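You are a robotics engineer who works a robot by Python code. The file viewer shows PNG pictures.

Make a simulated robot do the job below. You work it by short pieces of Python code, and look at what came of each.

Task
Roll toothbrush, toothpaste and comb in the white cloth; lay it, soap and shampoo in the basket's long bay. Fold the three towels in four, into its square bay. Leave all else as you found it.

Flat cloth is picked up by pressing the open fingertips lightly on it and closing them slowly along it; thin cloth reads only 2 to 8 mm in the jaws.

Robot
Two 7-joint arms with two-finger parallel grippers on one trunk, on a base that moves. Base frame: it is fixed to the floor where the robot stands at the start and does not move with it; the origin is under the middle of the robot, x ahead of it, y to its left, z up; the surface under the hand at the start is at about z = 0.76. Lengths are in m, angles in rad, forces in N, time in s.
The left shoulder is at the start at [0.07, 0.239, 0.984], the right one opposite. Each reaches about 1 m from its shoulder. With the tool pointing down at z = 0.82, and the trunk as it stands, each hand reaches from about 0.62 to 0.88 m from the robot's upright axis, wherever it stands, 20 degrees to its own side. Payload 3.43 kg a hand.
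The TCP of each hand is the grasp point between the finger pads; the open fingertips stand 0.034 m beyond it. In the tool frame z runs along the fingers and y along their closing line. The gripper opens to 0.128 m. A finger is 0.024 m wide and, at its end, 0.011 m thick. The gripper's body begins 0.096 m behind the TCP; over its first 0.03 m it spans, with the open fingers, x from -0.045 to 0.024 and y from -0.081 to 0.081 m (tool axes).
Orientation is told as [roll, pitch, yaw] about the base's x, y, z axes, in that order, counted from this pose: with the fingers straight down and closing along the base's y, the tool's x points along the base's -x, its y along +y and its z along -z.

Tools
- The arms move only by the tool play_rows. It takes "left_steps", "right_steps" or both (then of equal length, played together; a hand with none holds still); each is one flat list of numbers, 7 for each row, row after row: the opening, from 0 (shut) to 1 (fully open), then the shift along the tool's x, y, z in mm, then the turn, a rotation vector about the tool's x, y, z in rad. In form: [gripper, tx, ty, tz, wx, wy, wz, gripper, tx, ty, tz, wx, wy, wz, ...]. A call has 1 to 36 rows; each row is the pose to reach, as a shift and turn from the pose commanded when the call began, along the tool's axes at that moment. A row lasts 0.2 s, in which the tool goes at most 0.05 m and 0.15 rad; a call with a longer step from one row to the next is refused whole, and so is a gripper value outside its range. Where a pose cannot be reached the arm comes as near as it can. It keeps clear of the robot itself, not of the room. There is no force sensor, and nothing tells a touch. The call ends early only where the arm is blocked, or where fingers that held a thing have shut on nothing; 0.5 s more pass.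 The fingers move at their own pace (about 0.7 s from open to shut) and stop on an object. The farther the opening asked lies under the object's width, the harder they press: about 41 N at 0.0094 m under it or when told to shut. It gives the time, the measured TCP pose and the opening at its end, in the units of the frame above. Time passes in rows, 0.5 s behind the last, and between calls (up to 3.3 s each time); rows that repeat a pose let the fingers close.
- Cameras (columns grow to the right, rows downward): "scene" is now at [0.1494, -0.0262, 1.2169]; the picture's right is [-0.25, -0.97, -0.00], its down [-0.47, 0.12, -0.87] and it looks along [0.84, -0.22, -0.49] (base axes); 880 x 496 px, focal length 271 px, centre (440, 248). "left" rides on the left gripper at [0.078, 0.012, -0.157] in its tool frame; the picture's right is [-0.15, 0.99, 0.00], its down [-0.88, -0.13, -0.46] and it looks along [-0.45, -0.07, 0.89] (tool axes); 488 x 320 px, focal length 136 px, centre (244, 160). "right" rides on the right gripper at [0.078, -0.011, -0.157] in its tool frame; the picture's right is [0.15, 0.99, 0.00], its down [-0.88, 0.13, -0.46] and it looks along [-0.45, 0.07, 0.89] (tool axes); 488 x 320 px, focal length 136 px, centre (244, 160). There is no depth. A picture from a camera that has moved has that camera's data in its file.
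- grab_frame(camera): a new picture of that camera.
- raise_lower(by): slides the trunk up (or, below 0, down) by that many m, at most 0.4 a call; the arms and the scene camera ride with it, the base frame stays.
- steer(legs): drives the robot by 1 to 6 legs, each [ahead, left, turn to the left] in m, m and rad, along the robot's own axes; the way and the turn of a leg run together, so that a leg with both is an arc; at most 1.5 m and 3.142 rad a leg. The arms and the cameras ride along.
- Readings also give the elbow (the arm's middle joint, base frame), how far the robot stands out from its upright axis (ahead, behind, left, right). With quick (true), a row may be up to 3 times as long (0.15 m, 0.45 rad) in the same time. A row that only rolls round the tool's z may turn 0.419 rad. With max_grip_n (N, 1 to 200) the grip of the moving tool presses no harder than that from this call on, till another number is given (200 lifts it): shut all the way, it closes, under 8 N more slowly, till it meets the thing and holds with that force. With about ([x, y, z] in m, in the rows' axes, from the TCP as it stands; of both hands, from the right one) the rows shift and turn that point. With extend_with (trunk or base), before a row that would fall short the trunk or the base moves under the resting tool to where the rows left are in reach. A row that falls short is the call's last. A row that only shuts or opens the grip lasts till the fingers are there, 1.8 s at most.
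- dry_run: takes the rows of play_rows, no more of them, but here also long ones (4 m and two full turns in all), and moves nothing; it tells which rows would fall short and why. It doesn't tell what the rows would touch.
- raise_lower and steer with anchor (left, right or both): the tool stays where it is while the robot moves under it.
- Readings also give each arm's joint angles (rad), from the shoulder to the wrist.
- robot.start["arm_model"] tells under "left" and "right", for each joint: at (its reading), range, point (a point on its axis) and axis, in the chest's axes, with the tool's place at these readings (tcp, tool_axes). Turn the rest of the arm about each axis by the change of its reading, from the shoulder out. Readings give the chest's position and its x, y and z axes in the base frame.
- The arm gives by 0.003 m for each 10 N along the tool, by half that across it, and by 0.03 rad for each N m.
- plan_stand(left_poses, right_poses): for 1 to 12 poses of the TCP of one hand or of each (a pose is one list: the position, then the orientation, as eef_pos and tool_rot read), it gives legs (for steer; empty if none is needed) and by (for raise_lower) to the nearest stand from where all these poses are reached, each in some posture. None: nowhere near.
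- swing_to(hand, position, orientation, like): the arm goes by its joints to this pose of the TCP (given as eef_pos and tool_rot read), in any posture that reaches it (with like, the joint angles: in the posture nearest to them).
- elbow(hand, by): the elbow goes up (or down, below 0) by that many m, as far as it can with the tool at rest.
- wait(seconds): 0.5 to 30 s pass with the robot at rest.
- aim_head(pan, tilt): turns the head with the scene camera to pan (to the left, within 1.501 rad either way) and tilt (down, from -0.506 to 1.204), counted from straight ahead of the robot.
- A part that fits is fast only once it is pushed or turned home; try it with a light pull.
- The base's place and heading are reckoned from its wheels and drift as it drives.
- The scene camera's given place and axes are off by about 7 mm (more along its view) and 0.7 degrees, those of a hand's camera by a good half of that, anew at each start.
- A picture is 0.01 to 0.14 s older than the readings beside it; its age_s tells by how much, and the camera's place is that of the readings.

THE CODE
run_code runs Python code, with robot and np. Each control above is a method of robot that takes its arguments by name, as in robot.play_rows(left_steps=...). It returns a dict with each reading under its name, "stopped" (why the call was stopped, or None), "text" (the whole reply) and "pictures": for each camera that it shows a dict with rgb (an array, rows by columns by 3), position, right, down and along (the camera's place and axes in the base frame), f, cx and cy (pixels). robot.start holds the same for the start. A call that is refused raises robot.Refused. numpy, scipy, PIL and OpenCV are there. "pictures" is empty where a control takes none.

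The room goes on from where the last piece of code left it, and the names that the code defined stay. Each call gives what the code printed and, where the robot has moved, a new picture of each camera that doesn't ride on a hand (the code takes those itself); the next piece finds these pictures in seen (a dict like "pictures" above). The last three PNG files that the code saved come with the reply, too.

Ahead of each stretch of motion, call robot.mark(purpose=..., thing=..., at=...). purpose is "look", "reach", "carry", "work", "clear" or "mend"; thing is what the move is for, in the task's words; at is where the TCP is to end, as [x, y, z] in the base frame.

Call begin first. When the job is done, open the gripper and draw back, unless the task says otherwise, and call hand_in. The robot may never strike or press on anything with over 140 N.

Request:
begin()

```text
The code runs in /workdir/runs/start0.
t: 0.0
left_eef_pos: [0.6014, 0.1061, 0.9274]
left_tool_rot: [0.002, 0.004, 0.003]
left_gripper_width: 0.1279
left_joint angles: [1.899, 0.469, -1.566, 1.639, 1.874, -1.702, 1.194]
left_elbow: [0.446, 0.404, 1.112]
right_eef_pos: [0.4823, -0.3936, 0.9955]
right_tool_rot: [0.002, 0.0, 0.0]
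right_gripper_width: 0.1279
right_joint angles: [2.539, 1.054, -2.14, 1.906, -1.063, 1.717, -2.386]
right_elbow: [0.218, -0.598, 1.168]
trunk travel left (down, up): [-0.464, 0.476]
robot x, y, heading: [0.0, -0.0006, 0.001]
stands out: [0.65, 0.3, 0.47, 0.68]
chest position: [0.0037, -0.0011, 0.9837]
chest axes: [[1.0, 0.0, -0.0038], [0.0, 1.0, 0.0011], [0.0038, -0.0011, 1.0]]
head pan, tilt: [-0.257, 0.504]
at 0 s; pictures: scene
```

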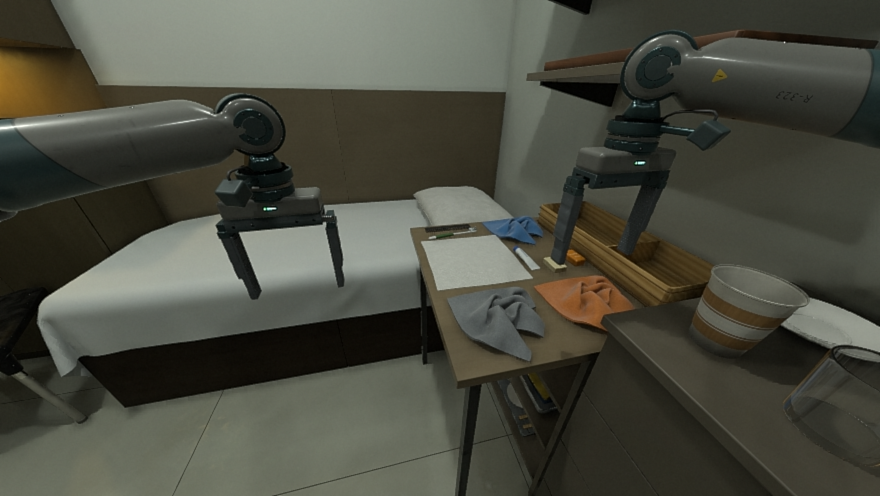

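```python
from PIL import Image
import json
print(robot.start.keys())
print(robot.start['text'])
print(robot.start['arm_model'])
P={}
for c in ['scene','left','right']:
    r=robot.grab_frame(camera=c)
    p=r['pictures'][c]
    P[c]=p
    print(c,{k:v for k,v in p.items() if k!='rgb'})
im=Image.fromarray(P['scene']['rgb']).crop((390,170,750,400)).resize((1440,920),Image.LANCZOS); im.save('a.png')
Image.fromarray(P['left']['rgb']).resize((976,640),Image.LANCZOS).save('l.png')
Image.fromarray(P['right']['rgb']).resize((976,640),Image.LANCZOS).save('r.png')
```

```text
dict_keys(['stopped', 'text', 't', 'left_eef_pos', 'left_tool_rot', 'left_gripper_width', 'left_joint angles', 'left_elbow', 'right_eef_pos', 'right_tool_rot', 'right_gripper_width', 'right_joint angles', 'right_elbow', 'trunk travel left (down, up)', 'robot x, y, heading', 'stands out', 'chest position', 'chest axes', 'head pan, tilt', 'pictures', 'arm_model'])
t: 0.0
left_eef_pos: [0.6014, 0.1061, 0.9274]
left_tool_rot: [0.002, 0.004, 0.003]
left_gripper_width: 0.1279
left_joint angles: [1.899, 0.469, -1.566, 1.639, 1.874, -1.702, 1.194]
left_elbow: [0.446, 0.404, 1.112]
right_eef_pos: [0.4823, -0.3936, 0.9955]
right_tool_rot: [0.002, 0.0, 0.0]
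right_gripper_width: 0.1279
right_joint angles: [2.539, 1.054, -2.14, 1.906, -1.063, 1.717, -2.386]
right_elbow: [0.218, -0.598, 1.168]
trunk travel left (down, up): [-0.464, 0.476]
robot x, y, heading: [0.0, -0.0006, 0.001]
stands out: [0.65, 0.3, 0.47, 0.68]
chest position: [0.0037, -0.0011, 0.9837]
chest axes: [[1.0, 0.0, -0.0038], [0.0, 1.0, 0.0011], [0.0038, -0.0011, 1.0]]
head pan, tilt: [-0.257, 0.504]
{'left': {'at': [1.89892, 0.46967, -1.56521, 1.63974, 1.87413, -1.70187, 1.19398], 'range': [[-1.15192, 2.96706], [-0.40143, 2.56563], [-2.56563, 2.56563], [0.03491, 2.51327], [-2.86234, 2.86234], [-2.00713, 2.00713], [-3.00197, 3.00197]], 'point': [[0.0663, 0.1643, 0.0004], [0.0663, 0.2405, 0.0004], [0.1746, 0.2987, 0.0376], [0.4414, 0.4054, 0.1296], [0.5093, 0.319, 0.1538], [0.5933, 0.1083, 0.1843], [0.5936, 0.1082, 0.1293]], 'axis': [[0.0, -1.0, 0.0011], [-0.3258, 0.001, 0.9454], [-0.8431, -0.4529, -0.29], [0.3281, -0.006, -0.9446], [-0.367, 0.9206, -0.1333], [-0.9287, -0.3708, -0.0041], [-0.0047, 0.0009, 1.0]], 'slides': [False, False, False, False, False, False, False], 'tcp': [0.5944, 0.1081, -0.0517], 'tool_axes': [[-1.0, -0.003, -0.0047], [-0.003, 1.0, -0.0009], [0.0047, -0.0009, -1.0]]}, 'right': {'at': [2.53963, 1.0547, -2.13908, 1.90538, -1.0636, 1.7181, -2.38656], 'range': [[-1.15192, 2.96706], [-0.40143, 2.56563], [-2.56563, 2.56563], [0.03491, 2.51327], [-2.86234, 2.86234], [-2.00713, 2.00713], [-3.00197, 3.00197]], 'point': [[0.0663, -0.1622, 0.0008], [0.0663, -0.2384, 0.0009], [0.102, -0.3501, 0.0534], [0.2133, -0.5972, 0.1858], [0.3085, -0.5465, 0.218], [0.473, -0.3912, 0.2526], [0.4734, -0.3912, 0.1976]], 'axis': [[0.0, -1.0, 0.0011], [0.8264, -0.0006, -0.5631], [0.2779, -0.8693, 0.4087], [-0.4328, 0.2665, 0.8612], [0.7188, 0.6785, 0.1513], [-0.6858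, 0.7278, -0.0059], [0.0074, -0.0011, -1.0]], 'slides': [False, False, False, False, False, False, False], 'tcp': [0.4748, -0.3914, 0.0166], 'tool_axes': [[-1.0, -0.0007, -0.0074], [-0.0007, 1.0, -0.0011], [0.0074, -0.0011, -1.0]]}}
scene {'position': array([ 0.1494, -0.0262,  1.2169]), 'right': array([-2.532e-01, -9.674e-01, -1.000e-04]), 'down': array([-0.471 ,  0.1234, -0.8735]), 'along': array([ 0.845 , -0.2212, -0.4869]), 'f': 270.9, 'cx': 440.0, 'cy': 248.0, 'age_s': 0.039}
left {'position': array([0.5238, 0.1169, 1.0843]), 'right': array([1.438e-01, 9.896e-01, 4.000e-04]), 'down': array([ 0.882 , -0.1284,  0.4535]), 'along': array([ 0.4488, -0.0648, -0.8913]), 'f': 135.9, 'cx': 244.0, 'cy': 160.0, 'age_s': 0.034}
right {'position': array([ 0.4058, -0.404 ,  1.153 ]), 'right': array([-1.468e-01,  9.891e-01,  3.000e-04]), 'down': array([0.8804, 0.1305, 0.4558]), 'along': array([ 0.4509,  0.0673, -0.89  ]), 'f': 135.9, 'cx': 244.0, 'cy': 160.0, 'age_s': 0.025}
at 0 s; pictures: a.png, l.png, r.png
```

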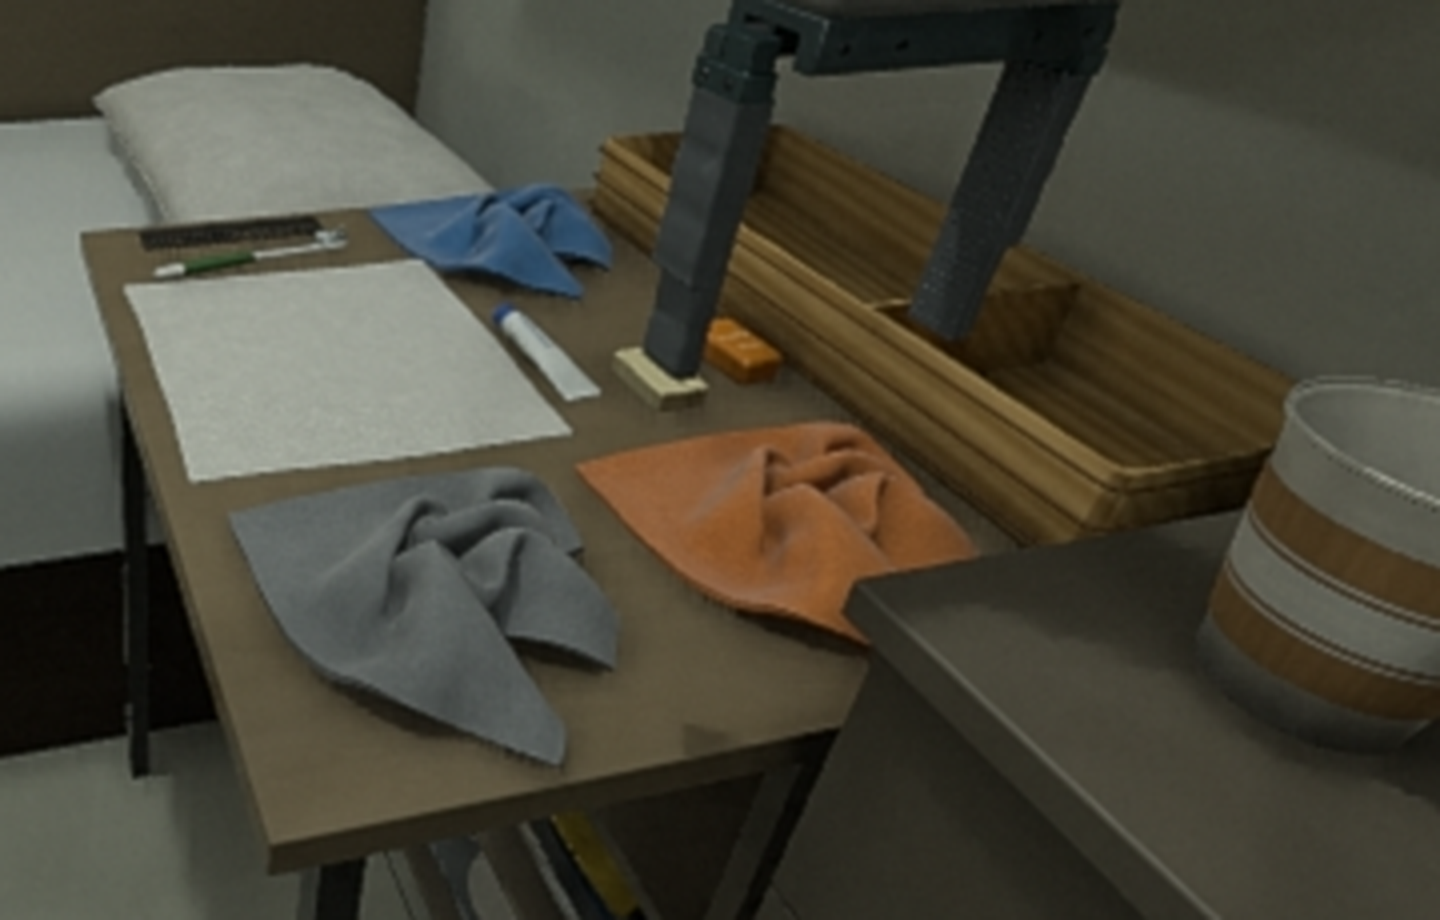

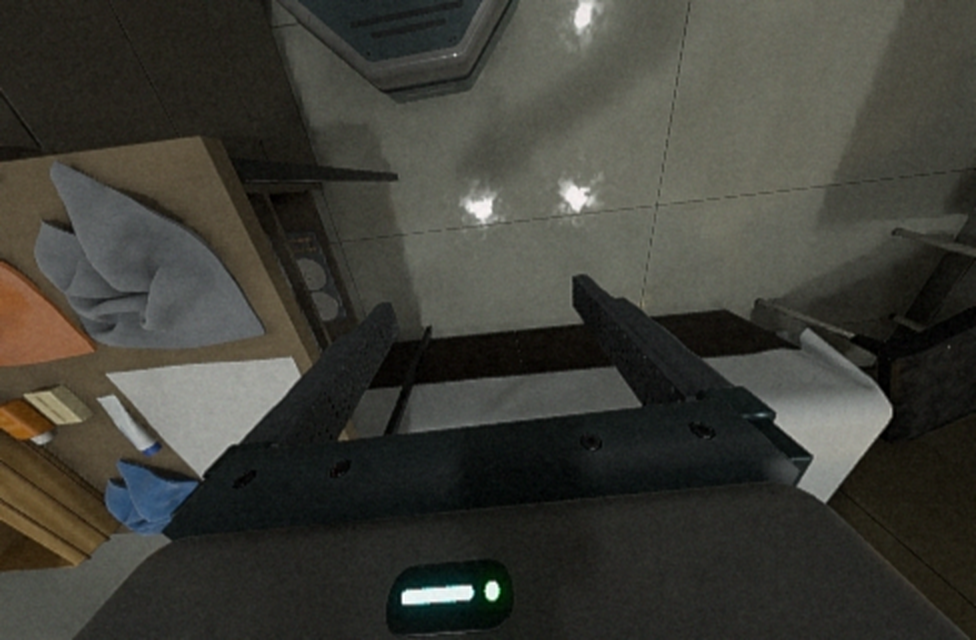

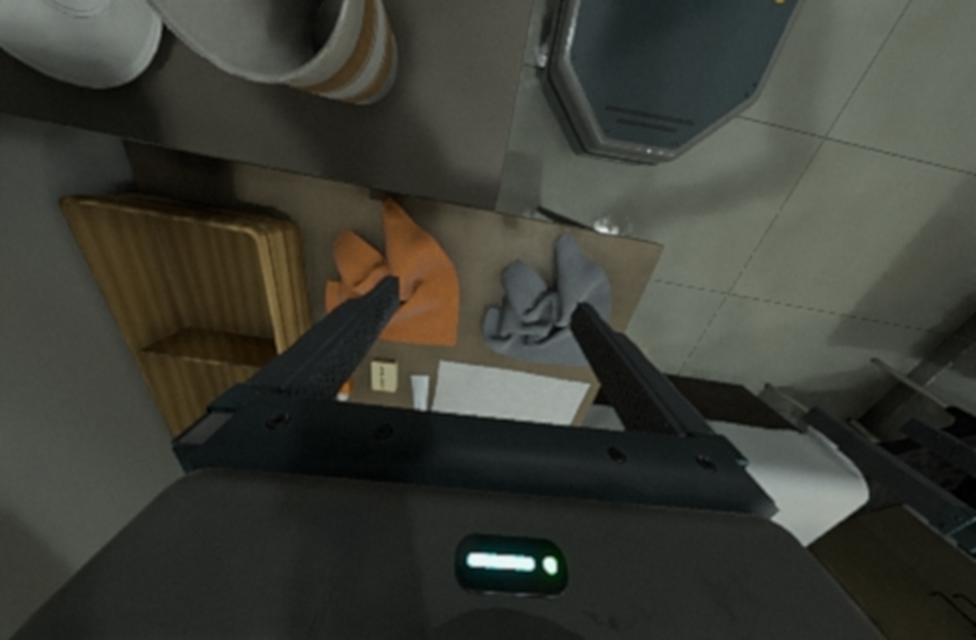

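```python
import cv2
from scipy.spatial.transform import Rotation as Rot
def ray(p,u,v):
    d=p['along']+p['right']*(u-p['cx'])/p['f']+p['down']*(v-p['cy'])/p['f']
    return np.array(p['position']),d/np.linalg.norm(d)
def bp(p,u,v,z):
    o,d=ray(p,u,v); return o+d*(z-o[2])/d[2]
def proj(p,X):
    X=np.asarray(X,float)-p['position']
    w=X@p['along']
    return np.stack([p['cx']+p['f']*(X@p['right'])/w,p['cy']+p['f']*(X@p['down'])/w],-1)
def tri(*obs):
    A=np.zeros((3,3));b=np.zeros(3)
    for p,u,v in obs:
        o,d=ray(p,u,v); M=np.eye(3)-np.outer(d,d); A+=M;b+=M@o
    X=np.linalg.solve(A,b)
    return X,[np.round(proj(p,X)-[u,v],1) for p,u,v in obs]
S,L,R_=P['scene'],P['left'],P['right']
def sc(u,v): return (S,390+u/4-0.5+0.125,170+v/4-0.5+0.125)
def lc(u,v): return (L,u/2-0.25,v/2-0.25)
def rc(u,v): return (R_,u/2-0.25,v/2-0.25)
print('table corner',tri(sc(272,846),lc(203,137),rc(662,244)))
print('cloth near-left',tri(sc(191,480),lc(292,357),rc(590,383)))
print('cloth near-right',tri(sc(572,432),lc(106,374),rc(440,361)))
print('gray tip',tri(sc(560,765),lc(53,164),rc(567,234)))
print('orange tip',tri(sc(577,467),lc(94,351),rc(457,345)))
print('counter corner',tri(sc(856,583),rc(498,210)))
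print('basket near corner top',tri(sc(1110,478),rc(258,232)))
```

```text
table corner (array([ 0.44641337, -0.14603799,  0.76411339]), [array([ 4.6, -2.1]), array([4.9, 0.5]), array([ 1.9, -0.1])])
cloth near-left (array([ 0.69669364, -0.17248322,  0.77552601]), [array([3.8, 0.3]), array([ 2.6, -0.1]), array([1.7, 0.9])])
cloth near-right (array([ 0.68387323, -0.44096824,  0.77800239]), [array([ 2.5, -0.8]), array([ 2.5, -0.4]), array([1.2, 0.3])])
gray tip (array([ 0.44860099, -0.28906101,  0.7777807 ]), [array([ 2.6, -4.4]), array([ 6.7, -0.1]), array([ 1.1, -1.3])])
orange tip (array([ 0.64399889, -0.416986  ,  0.78318581]), [array([ 1.9, -1.4]), array([ 2.6, -0.8]), array([0.8, 0.1])])
counter corner (array([ 0.4254372 , -0.39329866,  0.88209189]), [array([-1.8, -0.9]), array([-0.6, -1.6])])
basket near corner top (array([ 0.495117  , -0.65274776,  0.83453034]), [array([0.6, 0.1]), array([0.5, 0.4])])
at 0 s; pictures: none, as the robot has not moved
```

```python
def topdown(p,z,x0,x1,y0,y1,res=0.001,grid=0.1,name=None,interp=cv2.INTER_CUBIC):
    # image: up = +x, left = +y
    xs=np.arange(x1,x0,-res); ys=np.arange(y1,y0,-res)
    X,Y=np.meshgrid(xs,ys,indexing='ij')
    pts=np.stack([X,Y,np.full_like(X,z)],-1)
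    uv=proj(p,pts).astype(np.float32)
    w=(pts-p['position'])@p['along']
    uv[w<0.01]=-100
    im=cv2.remap(np.ascontiguousarray(p['rgb']),uv[...,0],uv[...,1],interp)
    if grid:
        ov=im.copy()
        for gx in np.arange(np.ceil(x0/grid)*grid,x1,grid):
            r=int(round((x1-gx)/res)); cv2.line(ov,(0,r),(im.shape[1],r),(0,255,255),1)
        for gy in np.arange(np.ceil(y0/grid)*grid,y1,grid):
            c=int(round((y1-gy)/res)); cv2.line(ov,(c,0),(c,im.shape[0]),(0,255,255),1)
        im=cv2.addWeighted(im,0.75,ov,0.25,0)
        for gx in np.arange(np.ceil(x0/grid)*grid,x1,grid):
            r=int(round((x1-gx)/res)); cv2.putText(im,'%.2f'%gx,(2,r-2),cv2.FONT_HERSHEY_SIMPLEX,0.4,(255,255,0),1)
        for gy in np.arange(np.ceil(y0/grid)*grid,y1,grid):
            c=int(round((y1-gy)/res)); cv2.putText(im,'%.2f'%gy,(c+2,12),cv2.FONT_HERSHEY_SIMPLEX,0.4,(255,255,0),1)
    if name: Image.fromarray(im).save(name)
    return im
topdown(S,0.765,0.2,1.4,-1.0,0.1,0.0012,name='a.png')
topdown(S,0.0,-0.2,2.4,-1.0,1.8,0.003,grid=0.2,name='b.png')
topdown(R_,0.765,0.2,1.4,-1.0,0.1,0.0012,name='c.png');
```

```text
at 0 s; pictures: a.png, b.png, c.png
```

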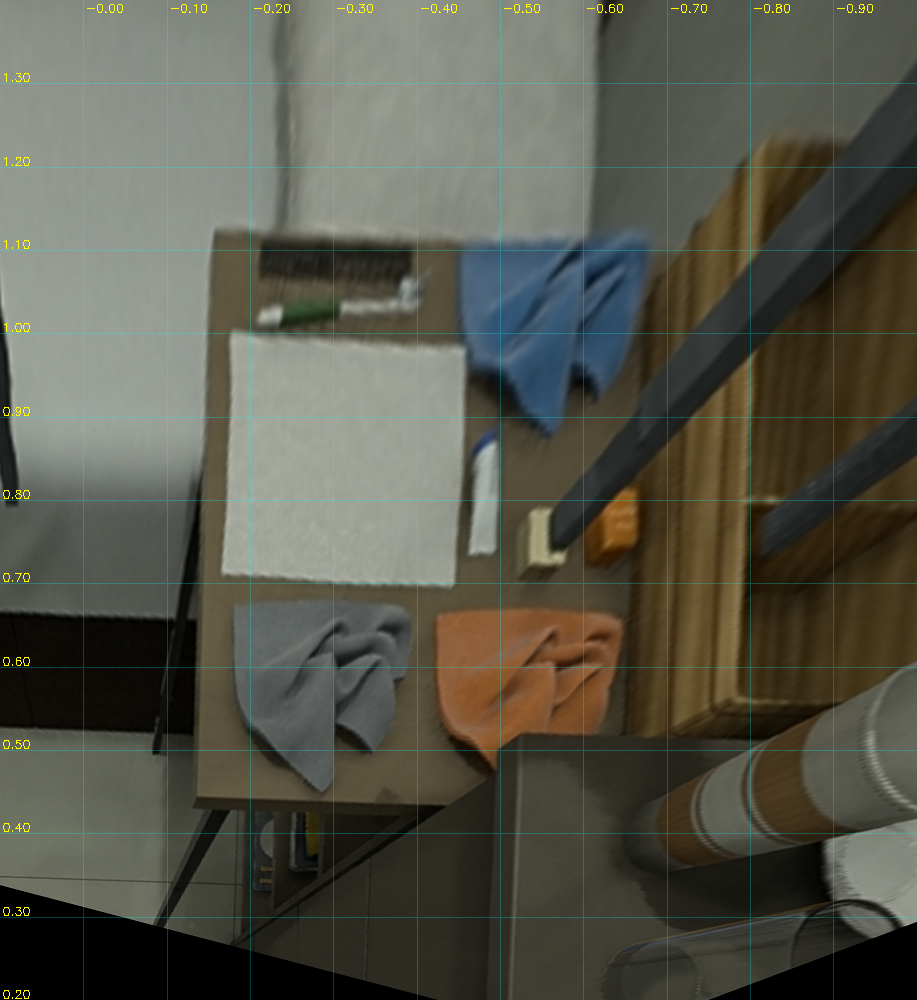

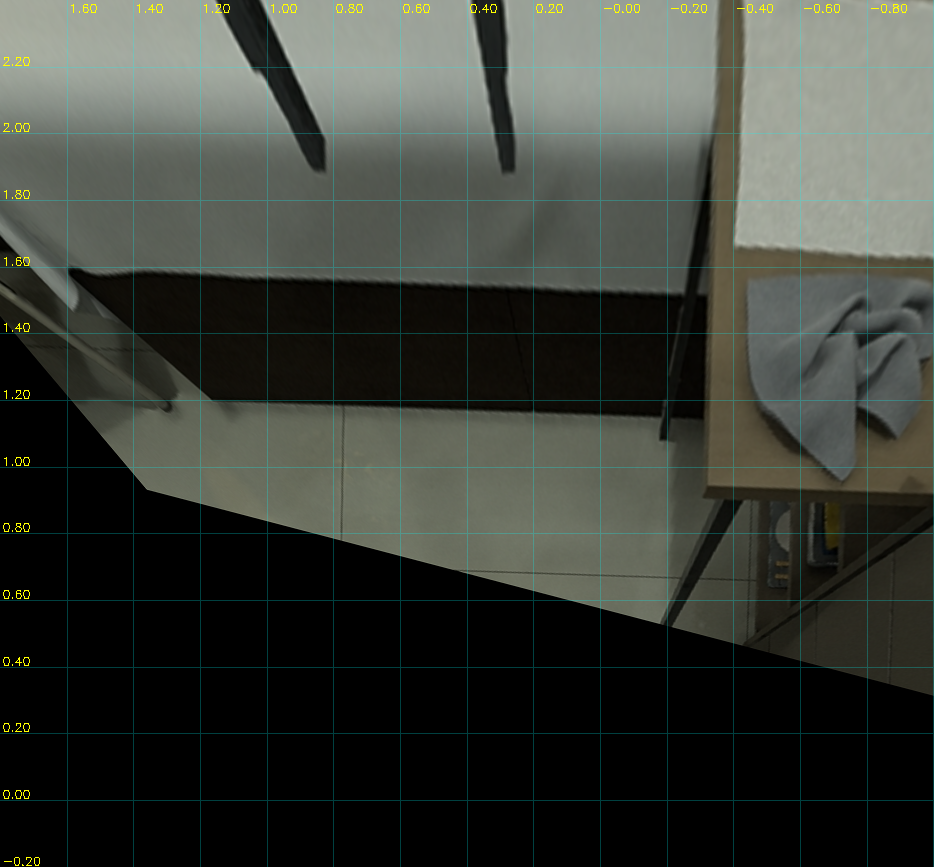

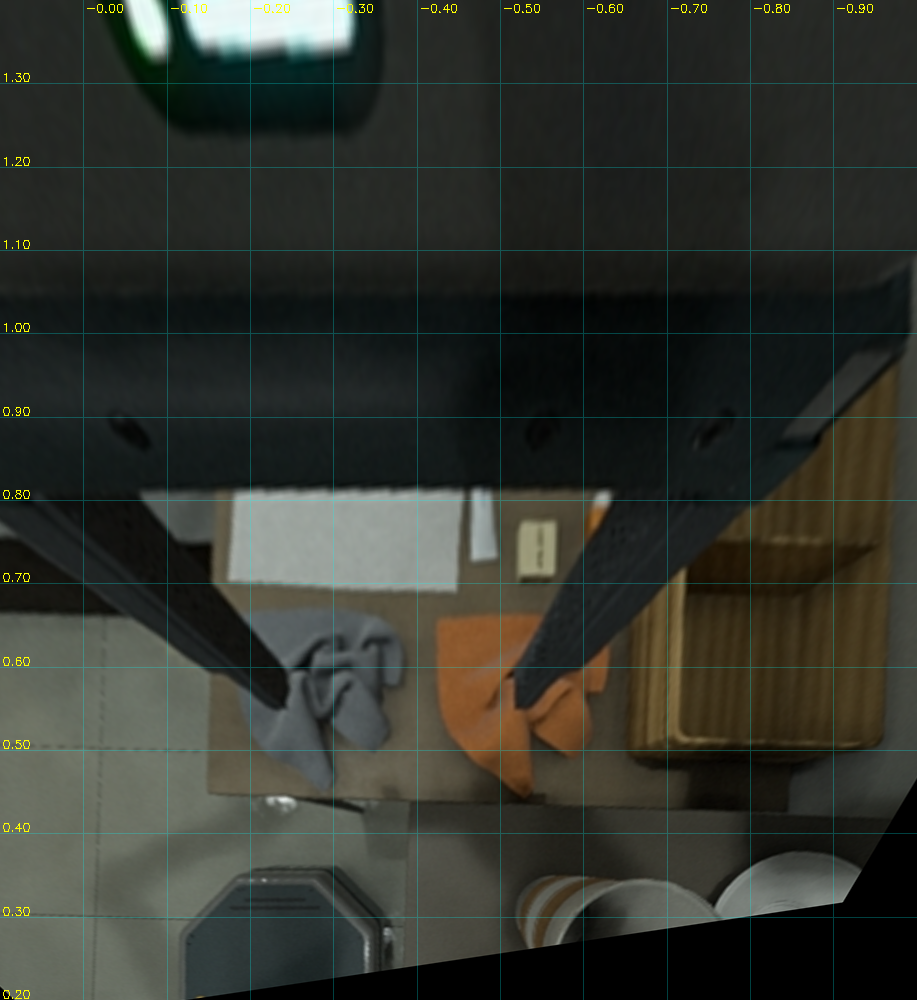

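```python
topdown(L,0.0,-0.4,1.8,-0.8,1.8,0.003,grid=0.2,name='a.png')
topdown(R_,0.0,-0.6,1.6,-0.8,1.8,0.003,grid=0.2,name='b.png')
Image.fromarray(S['rgb']).crop((480,0,880,250)).resize((1400,875),Image.LANCZOS).save('c.png')
print('base front corners',tri(lc(385,88),rc(605,135)),tri(lc(465,78),rc(670,145)))
print('cup rim',tri(sc(1290,395),rc(345,40)))
import os; print(os.cpu_count())
```

```text
base front corners (array([ 0.26338413, -0.10131329,  0.23422765]), [array([-0.9, -5.6]), array([-2.1,  4.1])]) (array([0.26214197, 0.09670545, 0.21768669]), [array([-0.3, -7.4]), array([-3.2,  5.1])])
cup rim (array([ 0.36158672, -0.47026874,  1.0068031 ]), [array([-4. ,  0.2]), array([-4.2, -6.6])])
2
at 0 s; pictures: a.png, b.png, c.png
```

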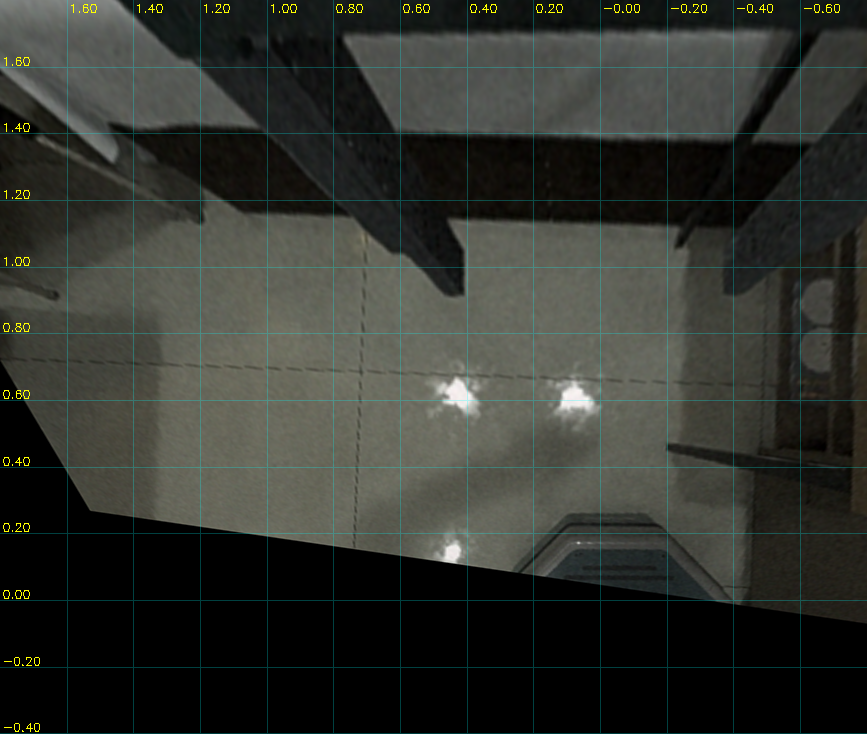

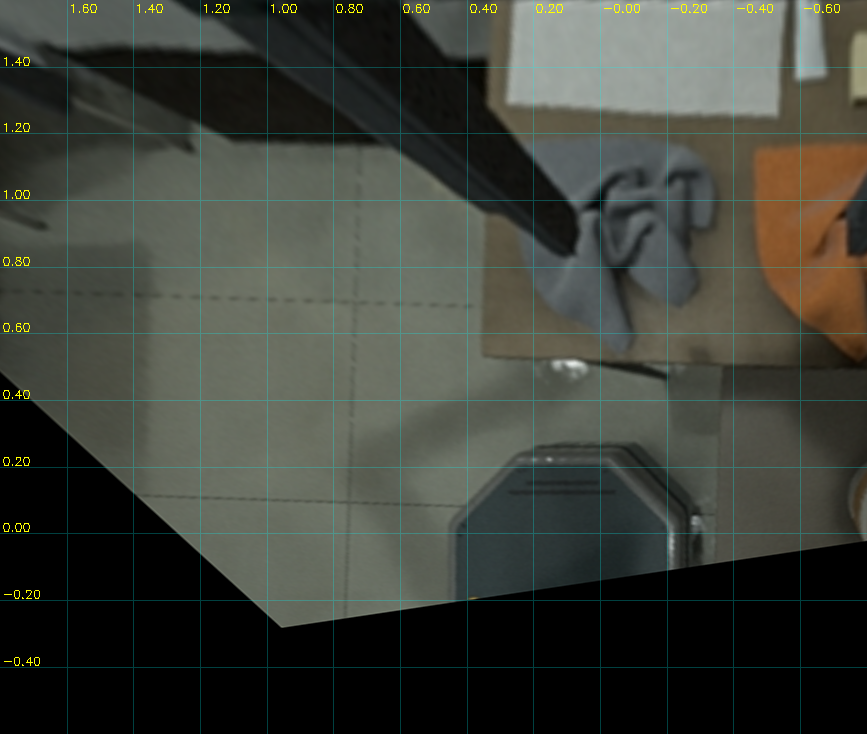

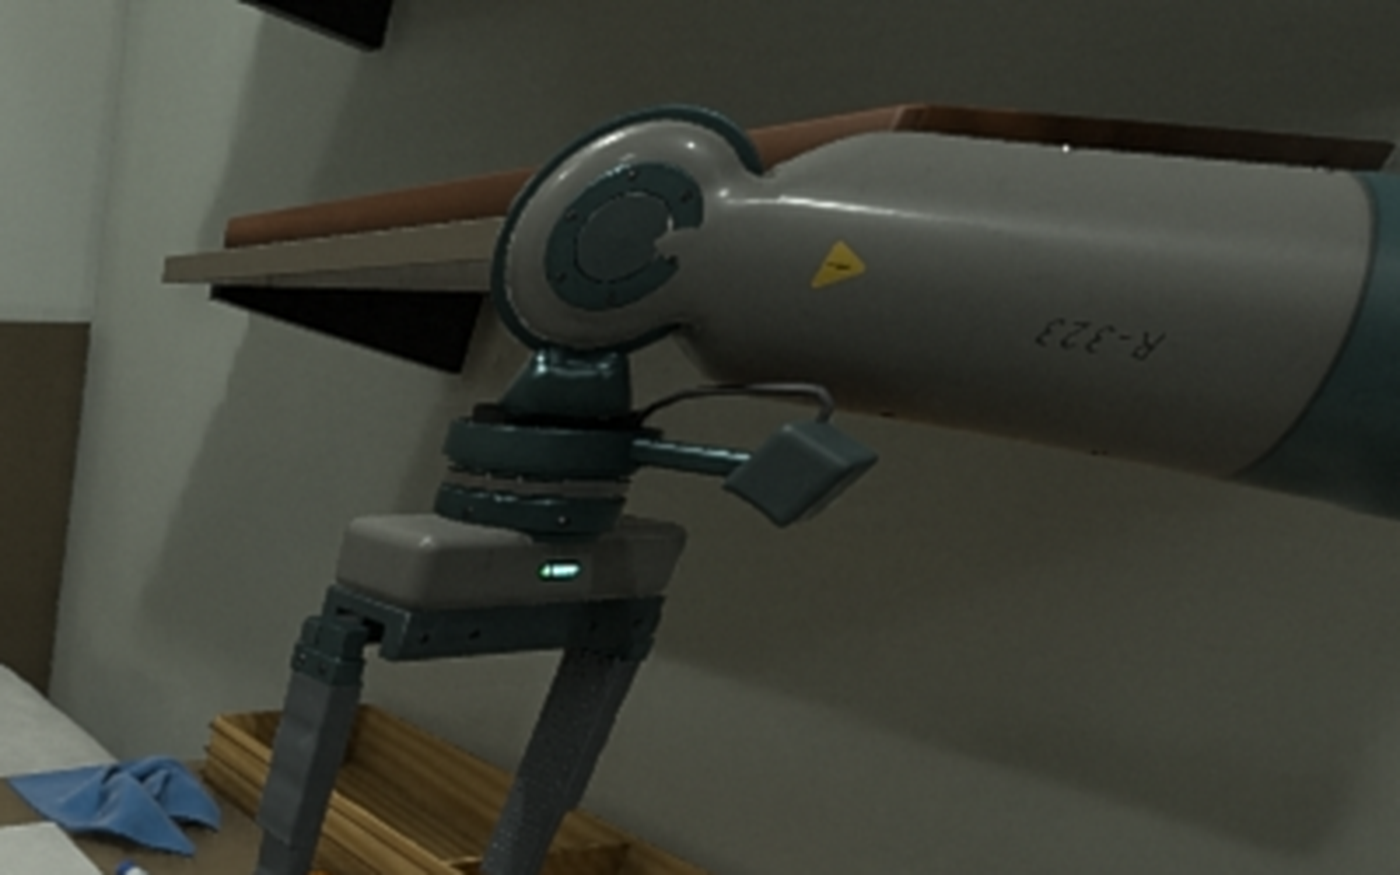

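```python
AM=robot.start['arm_model']
R0=np.diag([-1.,1.,-1.])
def rpy2R(r): return Rot.from_euler('xyz',r).as_matrix()@R0
def R2rpy(R): return Rot.from_matrix(R@R0.T).as_euler('xyz')
def rv(v): return Rot.from_rotvec(v).as_matrix()
def rod(a,t):
    K=np.array([[0,-a[2],a[1]],[a[2],0,-a[0]],[-a[1],a[0],0]]); return np.eye(3)+np.sin(t)*K+(1-np.cos(t))*K@K
ARM={}
for h in AM:
    m=AM[h]; ax=np.array(m['axis']); ax/=np.linalg.norm(ax,axis=1)[:,None]
    T=np.array(m['tool_axes']).T; u,_,vt=np.linalg.svd(T)
    ARM[h]=dict(q0=np.array(m['at']),lim=np.array(m['range']),pt=np.array(m['point']),ax=ax,tcp=np.array(m['tcp']),R=u@vt)
def fk(h,q,full=False):
    m=ARM[h]; R=np.eye(3); t=np.zeros(3); pts=[];axs=[]
    for i in range(7):
        pts.append(R@m['pt'][i]+t); axs.append(R@m['ax'][i])
        Ri=rod(m['ax'][i],q[i]-m['q0'][i]); t=R@(m['pt'][i]-Ri@m['pt'][i])+t; R=R@Ri
    p=R@m['tcp']+t; Rt=R@m['R']
    if full: return p,Rt,np.array(pts),np.array(axs)
    return p,Rt
def ik(h,p,R,q,iters=60,mid=0.0):
    m=ARM[h]; q=np.array(q,float); lo,hi=m['lim'][:,0]+0.03,m['lim'][:,1]-0.03
    for it in range(iters):
        pc,Rc,pts,axs=fk(h,q,True)
        e=np.r_[p-pc,0.3*Rot.from_matrix(R@Rc.T).as_rotvec()]
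        if np.linalg.norm(e)<3e-4 and (mid==0 or it>8): break
        J=np.r_[np.cross(axs,pc-pts).T,0.3*axs.T]
        free=np.ones(7)
        for k in range(3):
            Jf=J*free; Ji=Jf.T@np.linalg.inv(Jf@Jf.T+1e-4*np.eye(6)); dq=Ji@e
            if mid:
                x=(2*q-lo-hi)/(hi-lo); g=-mid*x**5*free; dq=dq+(np.eye(7)-Ji@Jf)@g
            bad=((q<=lo+1e-6)&(dq<0))|((q>=hi-1e-6)&(dq>0))
            if not bad.any(): break
            free[bad]=0
        n=np.abs(dq).max()
        if n>0.3: dq*=0.3/n
        q=np.clip(q+dq,lo,hi)
    pc,Rc=fk(h,q)
    return q,np.linalg.norm(np.r_[p-pc,0.3*Rot.from_matrix(R@Rc.T).as_rotvec()])
np.set_printoptions(precision=3,suppress=True,linewidth=200)
for rise in [0,0.15,0.3]:
    print('rise',rise)
    for yaw in [0,-np.pi/2]:
      for lat in [0.1,0.25]:
        q=ARM['left']['q0'].copy(); s=''
        for d in [0.6,0.7,0.8,0.85,0.9,0.6,0.5,0.4,0.35,0.3]:
            q,e=ik('left',np.array([d,lat,0.795-0.984-rise]),rpy2R([0,0,yaw]),q,mid=0.3)
            pts=fk('left',q,True)[2]
            s+=' %.2f:%s(%.2f,%.2f)'%(d,'ok' if e<2e-3 else 'XX',pts[3][1],pts[3][2]+0.984+rise)
        print(round(yaw,2),lat,s,q)
```

```text
rise 0
0 0.1  0.60:ok(0.41,1.05) 0.70:ok(0.35,1.04) 0.80:ok(0.24,1.01) 0.85:XX(0.15,1.01) 0.90:XX(0.15,1.01) 0.60:XX(0.11,1.01) 0.50:XX(0.10,0.98) 0.40:XX(0.07,0.96) 0.35:XX(0.07,0.94) 0.30:XX(0.07,0.93) [ 1.488 -0.371 -2.536  0.065  2.592 -1.977  0.425]
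0 0.25  0.60:ok(0.52,1.04) 0.70:ok(0.46,1.03) 0.80:ok(0.36,1.02) 0.85:XX(0.24,1.01) 0.90:XX(0.24,1.01) 0.60:XX(0.23,1.00) 0.50:XX(0.24,0.97) 0.40:XX(0.24,0.95) 0.35:XX(0.24,0.93) 0.30:XX(0.25,0.91) [ 1.463  0.06  -2.536  0.065  2.556 -1.977 -0.02 ]
-1.57 0.1  0.60:ok(0.41,1.04) 0.70:ok(0.35,1.03) 0.80:ok(0.25,1.01) 0.85:XX(0.15,1.01) 0.90:XX(0.15,1.01) 0.60:XX(0.11,1.01) 0.50:XX(0.10,0.98) 0.40:XX(0.07,0.96) 0.35:XX(0.07,0.94) 0.30:XX(0.07,0.93) [ 1.488 -0.371 -2.536  0.065  2.593 -1.977 -1.146]
-1.57 0.25  0.60:ok(0.52,1.02) 0.70:ok(0.46,1.03) 0.80:ok(0.36,1.02) 0.85:XX(0.24,1.01) 0.90:XX(0.24,1.01) 0.60:XX(0.23,1.00) 0.50:XX(0.24,0.97) 0.40:XX(0.24,0.95) 0.35:XX(0.24,0.93) 0.30:XX(0.25,0.91) [ 1.463  0.06  -2.536  0.065  2.556 -1.977 -1.591]
rise 0.15
0 0.1  0.60:ok(0.40,1.10) 0.70:ok(0.35,1.08) 0.80:ok(0.23,1.07) 0.85:XX(0.15,1.08) 0.90:XX(0.15,1.08) 0.60:XX(0.11,1.06) 0.50:XX(0.09,1.05) 0.40:XX(0.06,1.02) 0.35:XX(0.05,1.00) 0.30:XX(0.05,0.98) [ 1.162 -0.371 -1.71   0.065  1.605 -1.941  0.474]
0 0.25  0.60:ok(0.51,1.10) 0.70:ok(0.45,1.08) 0.80:ok(0.35,1.07) 0.85:XX(0.23,1.08) 0.90:XX(0.23,1.08) 0.60:XX(0.23,1.06) 0.50:XX(0.23,1.04) 0.40:XX(0.23,1.01) 0.35:XX(0.23,0.99) 0.30:XX(0.24,0.97) [ 1.149  0.065 -1.251  0.065  1.281 -1.969 -0.003]
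-1.57 0.1  0.60:ok(0.40,1.09) 0.70:ok(0.35,1.08) 0.80:ok(0.23,1.07) 0.85:XX(0.15,1.08) 0.90:XX(0.15,1.08) 0.60:XX(0.11,1.06) 0.50:XX(0.09,1.05) 0.40:XX(0.06,1.02) 0.35:XX(0.05,1.00) 0.30:XX(0.05,0.98) [ 1.162 -0.371 -1.715  0.065  1.61  -1.941 -1.097]
-1.57 0.25  0.60:ok(0.51,1.09) 0.70:ok(0.45,1.08) 0.80:ok(0.35,1.07) 0.85:XX(0.23,1.08) 0.90:XX(0.23,1.08) 0.60:XX(0.23,1.06) 0.50:XX(0.23,1.04) 0.40:XX(0.23,1.01) 0.35:XX(0.23,0.99) 0.30:XX(0.24,0.97) [ 1.149  0.065 -1.254  0.065  1.284 -1.969 -1.573]
rise 0.3
0 0.1  0.60:ok(0.38,1.14) 0.70:ok(0.32,1.13) 0.80:XX(0.21,1.13) 0.85:XX(0.22,1.13) 0.90:XX(0.22,1.14) 0.60:ok(0.38,1.10) 0.50:ok(0.42,1.09) 0.40:ok(0.43,1.08) 0.35:ok(0.44,1.06) 0.30:ok(0.43,1.05) [ 0.916  0.534 -1.772  2.328  0.801 -1.595  1.844]
0 0.25  0.60:ok(0.49,1.16) 0.70:ok(0.42,1.14) 0.80:XX(0.23,1.15) 0.85:XX(0.22,1.15) 0.90:XX(0.22,1.15) 0.60:XX(0.23,1.12) 0.50:XX(0.23,1.10) 0.40:XX(0.23,1.06) 0.35:XX(0.23,1.04) 0.30:XX(0.24,1.02) [ 0.878  0.057 -1.082  0.065  1.108 -1.62  -0.007]
-1.57 0.1  0.60:ok(0.38,1.15) 0.70:ok(0.32,1.13) 0.80:XX(0.21,1.13) 0.85:XX(0.22,1.13) 0.90:XX(0.22,1.14) 0.60:ok(0.38,1.10) 0.50:ok(0.42,1.10) 0.40:ok(0.43,1.08) 0.35:ok(0.43,1.07) 0.30:ok(0.43,1.06) [ 0.962  0.525 -1.826  2.328  0.81  -1.559  0.309]
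-1.57 0.25  0.60:ok(0.49,1.16) 0.70:ok(0.42,1.14) 0.80:XX(0.24,1.14) 0.85:XX(0.24,1.15) 0.90:XX(0.24,1.15) 0.60:XX(0.23,1.12) 0.50:XX(0.23,1.10) 0.40:XX(0.23,1.06) 0.35:XX(0.23,1.04) 0.30:XX(0.24,1.02) [ 0.878  0.058 -1.089  0.065  1.116 -1.62  -1.578]
at 0 s; pictures: none, as the robot has not moved
```

```python
for rise in [0,0.1,0.2,0.3]:
    print('rise',rise)
    for z in [0.795,0.95]:
      for lat in [0.0,0.2]:
        q=ARM['left']['q0'].copy(); s=''
        for d in [0.7,0.6,0.5,0.4,0.35,0.3]:
            q,e=ik('left',np.array([d,lat,z-0.984-rise]),rpy2R([0,0,0]),q,mid=0.3)
            pts=fk('left',q,True)[2]
            s+=' %.2f:%s(%.2f,%.2f)'%(d,'ok' if e<2e-3 else 'XX',pts[3][1],pts[3][2]+0.984+rise)
        print(z,lat,s,q)
print('horizontal forward')
for rise in [0,0.1,0.2,0.3]:
    for lat in [-0.1,0.0,0.15,0.3]:
        s=''
        for d in [0.4,0.45,0.5,0.6]:
            q=ARM['left']['q0'].copy()
            for k in np.linspace(0,1,6):
                q,e=ik('left',np.array([0.6+(d-0.6)*k,lat,0.79-0.984-rise]),rpy2R([0,-k*np.pi/2,0]),q,mid=0.3)
            pts=fk('left',q,True)[2]
            s+=' %.2f:%s(%.2f,%.2f,%.2f)'%(d,'ok' if e<2e-3 else 'XX',pts[3][0],pts[3][1],pts[3][2]+0.984+rise)
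        print(rise,lat,s,q)
```

```text
rise 0
0.795 0.0  0.70:ok(0.27,1.03) 0.60:ok(0.32,1.05) 0.50:ok(0.34,1.07) 0.40:ok(0.32,1.09) 0.35:ok(0.31,1.10) 0.30:ok(0.28,1.12) [ 1.905  0.16  -1.693  2.43   1.746 -1.279  2.224]
0.795 0.2  0.70:ok(0.43,1.03) 0.60:ok(0.48,1.04) 0.50:ok(0.52,1.05) 0.40:ok(0.54,1.06) 0.35:XX(0.53,1.07) 0.30:XX(0.52,1.08) [ 1.87   0.79  -1.733  2.483  1.873 -1.45   1.648]
0.95 0.0  0.70:ok(0.24,1.13) 0.60:ok(0.30,1.15) 0.50:ok(0.33,1.18) 0.40:ok(0.34,1.20) 0.35:ok(0.33,1.21) 0.30:ok(0.32,1.23) [ 2.176  0.253 -1.47   2.269  2.189 -1.387  1.988]
0.95 0.2  0.70:ok(0.40,1.13) 0.60:ok(0.47,1.14) 0.50:ok(0.51,1.15) 0.40:ok(0.53,1.16) 0.35:ok(0.54,1.17) 0.30:XX(0.54,1.17) [ 2.216  0.834 -1.504  2.483  2.285 -1.558  1.658]
rise 0.1
0.795 0.0  0.70:ok(0.27,1.07) 0.60:ok(0.32,1.07) 0.50:ok(0.33,1.08) 0.40:ok(0.32,1.09) 0.35:ok(0.30,1.09) 0.30:ok(0.27,1.09) [ 1.588  0.145 -1.783  2.427  1.426 -1.419  2.291]
0.795 0.2  0.70:ok(0.43,1.07) 0.60:ok(0.48,1.07) 0.50:ok(0.52,1.07) 0.40:ok(0.54,1.07) 0.35:XX(0.53,1.07) 0.30:XX(0.52,1.07) [ 1.555  0.784 -1.805  2.483  1.5   -1.436  1.697]
0.95 0.0  0.70:ok(0.26,1.17) 0.60:ok(0.31,1.19) 0.50:ok(0.34,1.21) 0.40:ok(0.33,1.24) 0.35:ok(0.31,1.25) 0.30:ok(0.29,1.27) [ 2.033  0.193 -1.622  2.394  1.924 -1.271  2.136]
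0.95 0.2  0.70:ok(0.42,1.17) 0.60:ok(0.48,1.18) 0.50:ok(0.52,1.19) 0.40:ok(0.54,1.20) 0.35:XX(0.53,1.21) 0.30:XX(0.53,1.22) [ 2.018  0.805 -1.664  2.483  2.045 -1.483  1.636]
rise 0.2
0.795 0.0  0.70:ok(0.25,1.10) 0.60:ok(0.31,1.09) 0.50:ok(0.33,1.09) 0.40:ok(0.33,1.08) 0.35:ok(0.31,1.07) 0.30:ok(0.29,1.05) [ 1.274  0.19  -1.841  2.339  1.14  -1.547  2.194]
0.795 0.2  0.70:ok(0.42,1.11) 0.60:ok(0.48,1.10) 0.50:ok(0.51,1.09) 0.40:ok(0.53,1.08) 0.35:ok(0.54,1.07) 0.30:XX(0.53,1.06) [ 1.185  0.81  -1.78   2.483  1.085 -1.497  1.719]
0.95 0.0  0.70:ok(0.27,1.20) 0.60:ok(0.32,1.22) 0.50:ok(0.33,1.23) 0.40:ok(0.32,1.25) 0.35:ok(0.30,1.26) 0.30:ok(0.27,1.27) [ 1.769  0.144 -1.737  2.44   1.598 -1.331  2.275]
0.95 0.2  0.70:ok(0.43,1.20) 0.60:ok(0.48,1.21) 0.50:ok(0.52,1.21) 0.40:ok(0.54,1.22) 0.35:XX(0.53,1.23) 0.30:XX(0.52,1.23) [ 1.735  0.784 -1.775  2.483  1.713 -1.435  1.668]
rise 0.3
0.795 0.0  0.70:ok(0.22,1.14) 0.60:ok(0.29,1.12) 0.50:ok(0.33,1.10) 0.40:ok(0.33,1.08) 0.35:ok(0.33,1.06) 0.30:ok(0.32,1.04) [ 0.981  0.256 -1.823  2.178  0.882 -1.594  1.988]
0.795 0.2  0.70:ok(0.39,1.15) 0.60:ok(0.46,1.13) 0.50:ok(0.50,1.12) 0.40:ok(0.52,1.10) 0.35:ok(0.53,1.09) 0.30:ok(0.54,1.07) [ 0.812  0.835 -1.657  2.405  0.751 -1.53   1.611]
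0.95 0.0  0.70:ok(0.26,1.24) 0.60:ok(0.31,1.24) 0.50:ok(0.33,1.24) 0.40:ok(0.32,1.24) 0.35:ok(0.31,1.23) 0.30:ok(0.28,1.22) [ 1.443  0.16  -1.815  2.397  1.294 -1.485  2.265]
0.95 0.2  0.70:ok(0.42,1.24) 0.60:ok(0.48,1.24) 0.50:ok(0.52,1.24) 0.40:ok(0.53,1.23) 0.35:XX(0.53,1.22) 0.30:XX(0.52,1.22) [ 1.396  0.791 -1.809  2.483  1.315 -1.454  1.716]
horizontal forward
0 -0.1  0.40:XX(0.43,0.06,1.13) 0.45:XX(0.44,0.06,1.11) 0.50:XX(0.44,0.06,1.09) 0.60:ok(0.47,0.10,1.04) [ 1.758 -0.271 -2.333  1.94   0.355 -1.977  2.493]
0 0.0  0.40:XX(0.42,0.06,1.15) 0.45:XX(0.43,0.07,1.14) 0.50:XX(0.43,0.07,1.13) 0.60:ok(0.34,0.31,0.66) [ 0.682  0.242 -1.243  2.149 -0.753 -1.578  1.12 ]
0 0.15  0.40:XX(0.45,0.11,1.13) 0.45:XX(0.45,0.14,1.14) 0.50:XX(0.09,0.34,0.57) 0.60:ok(0.34,0.49,0.77) [ 0.9    0.688 -1.465  2.345 -0.598 -1.594  1.455]
0 0.3  0.40:XX(0.08,0.63,0.81) 0.45:XX(0.10,0.62,0.79) 0.50:XX(0.12,0.61,0.77) 0.60:ok(0.23,0.61,0.83) [ 0.794  1.1   -1.333  2.364 -0.591 -1.246  1.655]
0.1 -0.1  0.40:XX(0.46,0.06,1.10) 0.45:XX(0.46,0.07,1.09) 0.50:XX(0.46,0.07,1.08) 0.60:ok(0.31,0.23,0.73) [ 0.57   0.044 -1.324  1.77  -0.952 -1.454  1.304]
0.1 0.0  0.40:XX(0.46,0.07,1.14) 0.45:XX(0.46,0.07,1.14) 0.50:XX(0.46,0.07,1.14) 0.60:ok(0.31,0.33,0.74) [ 0.585  0.283 -1.332  1.972 -0.889 -1.459  1.341]
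0.1 0.15  0.40:ok(-0.05,0.40,0.70) 0.45:ok(-0.01,0.38,0.69) 0.50:ok(0.20,0.48,0.76) 0.60:ok(0.28,0.48,0.80) [ 0.628  0.662 -1.37   2.152 -0.818 -1.394  1.527]
0.1 0.3  0.40:XX(0.02,0.60,0.85) 0.45:ok(0.06,0.60,0.85) 0.50:ok(0.15,0.61,0.88) 0.60:ok(0.20,0.59,0.87) [ 0.521  1.01  -1.229  2.17  -0.836 -1.138  1.76 ]
0.2 -0.1  0.40:ok(0.08,0.23,0.76) 0.45:ok(0.13,0.23,0.76) 0.50:ok(0.18,0.23,0.77) 0.60:ok(0.28,0.23,0.81) [ 0.513  0.046 -1.397  1.532 -1.052 -1.378  1.557]
0.2 0.0  0.40:ok(0.05,0.32,0.76) 0.45:ok(0.12,0.32,0.77) 0.50:ok(0.17,0.32,0.78) 0.60:ok(0.28,0.33,0.82) [ 0.502  0.274 -1.383  1.733 -1.025 -1.356  1.574]
0.2 0.15  0.40:ok(0.08,0.48,0.83) 0.45:ok(0.12,0.47,0.83) 0.50:ok(0.16,0.47,0.83) 0.60:ok(0.23,0.46,0.85) [ 0.439  0.599 -1.291  1.905 -1.02  -1.225  1.683]
0.2 0.3  0.40:ok(0.07,0.59,0.94) 0.45:ok(0.10,0.59,0.93) 0.50:ok(0.12,0.58,0.92) 0.60:ok(0.17,0.55,0.91) [ 0.312  0.881 -1.108  1.921 -1.073 -1.01   1.905]
0.3 -0.1  0.40:ok(0.09,0.22,0.86) 0.45:ok(0.14,0.22,0.86) 0.50:ok(0.18,0.22,0.87) 0.60:ok(0.26,0.20,0.90) [ 0.448 -0.016 -1.415  1.202 -1.187 -1.286  1.831]
0.3 0.0  0.40:ok(0.08,0.32,0.86) 0.45:ok(0.13,0.32,0.87) 0.50:ok(0.17,0.31,0.87) 0.60:ok(0.24,0.30,0.90) [ 0.402  0.207 -1.352  1.422 -1.201 -1.232  1.816]
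0.3 0.15  0.40:ok(0.07,0.45,0.91) 0.45:ok(0.10,0.45,0.91) 0.50:ok(0.14,0.44,0.91) 0.60:ok(0.20,0.42,0.92) [ 0.317  0.497 -1.221  1.598 -1.239 -1.094  1.908]
0.3 0.3  0.40:ok(0.05,0.55,0.99) 0.45:ok(0.07,0.54,0.98) 0.50:ok(0.10,0.53,0.97) 0.60:ok(0.15,0.50,0.95) [ 0.177  0.716 -0.988  1.614 -1.358 -0.884  2.125]
at 0 s; pictures: none, as the robot has not moved
```

```python
print(robot.dry_run(left_steps=[1,200,0,130,0,0,0])['text'])
def arc(d,th):
    if abs(th)<1e-6: return [float(d[0]),float(d[1]),0.]
    k=(th/2)/np.sin(th/2); c,s=np.cos(-th/2),np.sin(-th/2)
    return [float(k*(c*d[0]-s*d[1])),float(k*(s*d[0]+c*d[1])),float(th)]
robot.mark(purpose='reach',thing='toothbrush, toothpaste and comb',at=[0.83,-0.40,1.08])
r=robot.steer(legs=[[0.25,0.15,0],arc([0.51,0.05],-1.60)])
print(r['text'])
if not r['stopped']:
    r=robot.raise_lower(by=0.15)
    r=robot.aim_head(pan=0.0,tilt=0.9)
    print(r['text'])
ST=r
```

```text
every row is in reach
t: 6.3
left_eef_pos: [0.8573, -0.4091, 0.927]
left_tool_rot: [0.002, 0.003, -1.607]
left_gripper_width: 0.1279
left_joint angles: [1.899, 0.469, -1.566, 1.639, 1.874, -1.703, 1.194]
left_elbow: [1.161, -0.265, 1.112]
right_eef_pos: [0.3628, -0.2701, 0.9954]
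right_tool_rot: [0.002, 0.002, -1.611]
right_gripper_width: 0.1279
right_joint angles: [2.538, 1.054, -2.138, 1.904, -1.063, 1.717, -2.388]
right_elbow: [0.169, 0.003, 1.168]
trunk travel left (down, up): [-0.464, 0.476]
robot x, y, heading: [0.7737, 0.1961, -1.611]
stands out: [0.65, 0.3, 0.47, 0.68]
chest position: [0.7742, 0.1926, 0.9837]
chest axes: [[-0.0402, -0.9992, -0.004], [0.9992, -0.0402, 0.001], [-0.0011, -0.0039, 1.0]]
head pan, tilt: [-0.257, 0.504]
cut short: leg 2
t: 10.0
left_eef_pos: [0.8572, -0.4093, 1.0765]
left_tool_rot: [0.002, 0.003, -1.607]
left_gripper_width: 0.1279
left_joint angles: [1.899, 0.469, -1.567, 1.641, 1.874, -1.702, 1.194]
left_elbow: [1.161, -0.265, 1.262]
right_eef_pos: [0.3622, -0.2702, 1.1453]
right_tool_rot: [0.002, 0.002, -1.611]
right_gripper_width: 0.1279
right_joint angles: [2.538, 1.056, -2.136, 1.904, -1.065, 1.719, -2.388]
right_elbow: [0.168, 0.003, 1.318]
trunk travel left (down, up): [-0.614, 0.326]
robot x, y, heading: [0.7738, 0.196, -1.611]
stands out: [0.65, 0.3, 0.47, 0.68]
chest position: [0.774, 0.1921, 1.1339]
chest axes: [[-0.0401, -0.9992, -0.0038], [0.9992, -0.0401, 0.0011], [-0.0012, -0.0038, 1.0]]
head pan, tilt: [0.002, 0.899]
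at 10 s; pictures: scene
```

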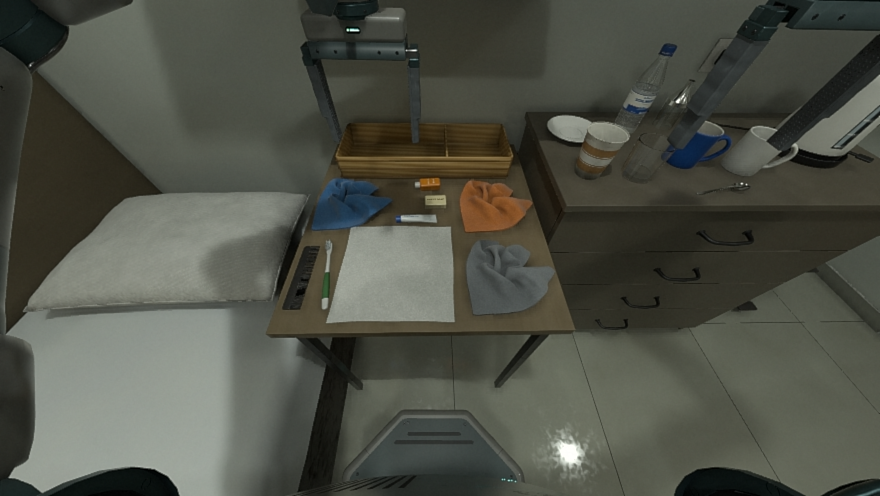

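```python
HEAD0=-1.611; WO=np.array([0.7738,0.196,0.]); WR=rv([0,0,HEAD0])
def toW(p): return WR.T@(np.asarray(p,float)-WO)
def toB(p): return WR@np.asarray(p,float)+WO
def picW(p):
    q=dict(p); q['position']=toW(p['position'])
    for k in ['right','down','along']: q[k]=WR.T@p[k]
    return q
LOG=[]
def grab(c,n=4):
    acc=None
    for i in range(n):
        r=robot.grab_frame(camera=c); p=r['pictures'][c]
        acc=p['rgb'].astype(np.float32) if acc is None else acc+p['rgb']
    q=picW(p); q['rgb']=np.clip(acc/n+0.5,0,255).astype(np.uint8); q['cam']=c; q['raw']={k:q[k].copy() for k in ['position','right','down','along']}
    q['st']={k:v for k,v in r.items() if k not in('pictures','text')}
    LOG.append(q); q['id']=len(LOG)-1
    return q
S1,L1,R1=grab('scene'),grab('left'),grab('right')
print(S1['st'])
print(S1['position'],S1['along'])
def zoom(p,u0,v0,u1,v1,k,name,gam=0.8,ticks=True):
    im=cv2.resize(p['rgb'][v0:v1,u0:u1],None,fx=k,fy=k,interpolation=cv2.INTER_CUBIC)
    im=(255*(im/255.)**gam).astype(np.uint8)
    if ticks:
        st=10 if k>=5 else 20
        for u in range((u0//st+1)*st,u1,st):
            c=int((u-u0+0.5)*k); cv2.line(im,(c,0),(c,6),(255,255,0),1); cv2.putText(im,str(u),(c-12,18),0,0.35,(255,255,0),1)
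        for v in range((v0//st+1)*st,v1,st):
            c=int((v-v0+0.5)*k); cv2.line(im,(0,c),(6,c),(255,255,0),1); cv2.putText(im,str(v),(8,c+4),0,0.35,(255,255,0),1)
    if name: Image.fromarray(im).save(name)
    return im
zoom(S1,260,110,580,345,4,'a.png');zoom(L1,0,0,488,320,2,'b.png')
topdown(S1,0.762,0.3,1.1,-0.42,0.42,0.0008,name='c.png');
```

```text
{'stopped': None, 'taken': ''}
[0.135 0.    1.331] [ 0.619  0.002 -0.785]
at 10 s; pictures: a.png, b.png, c.png
```

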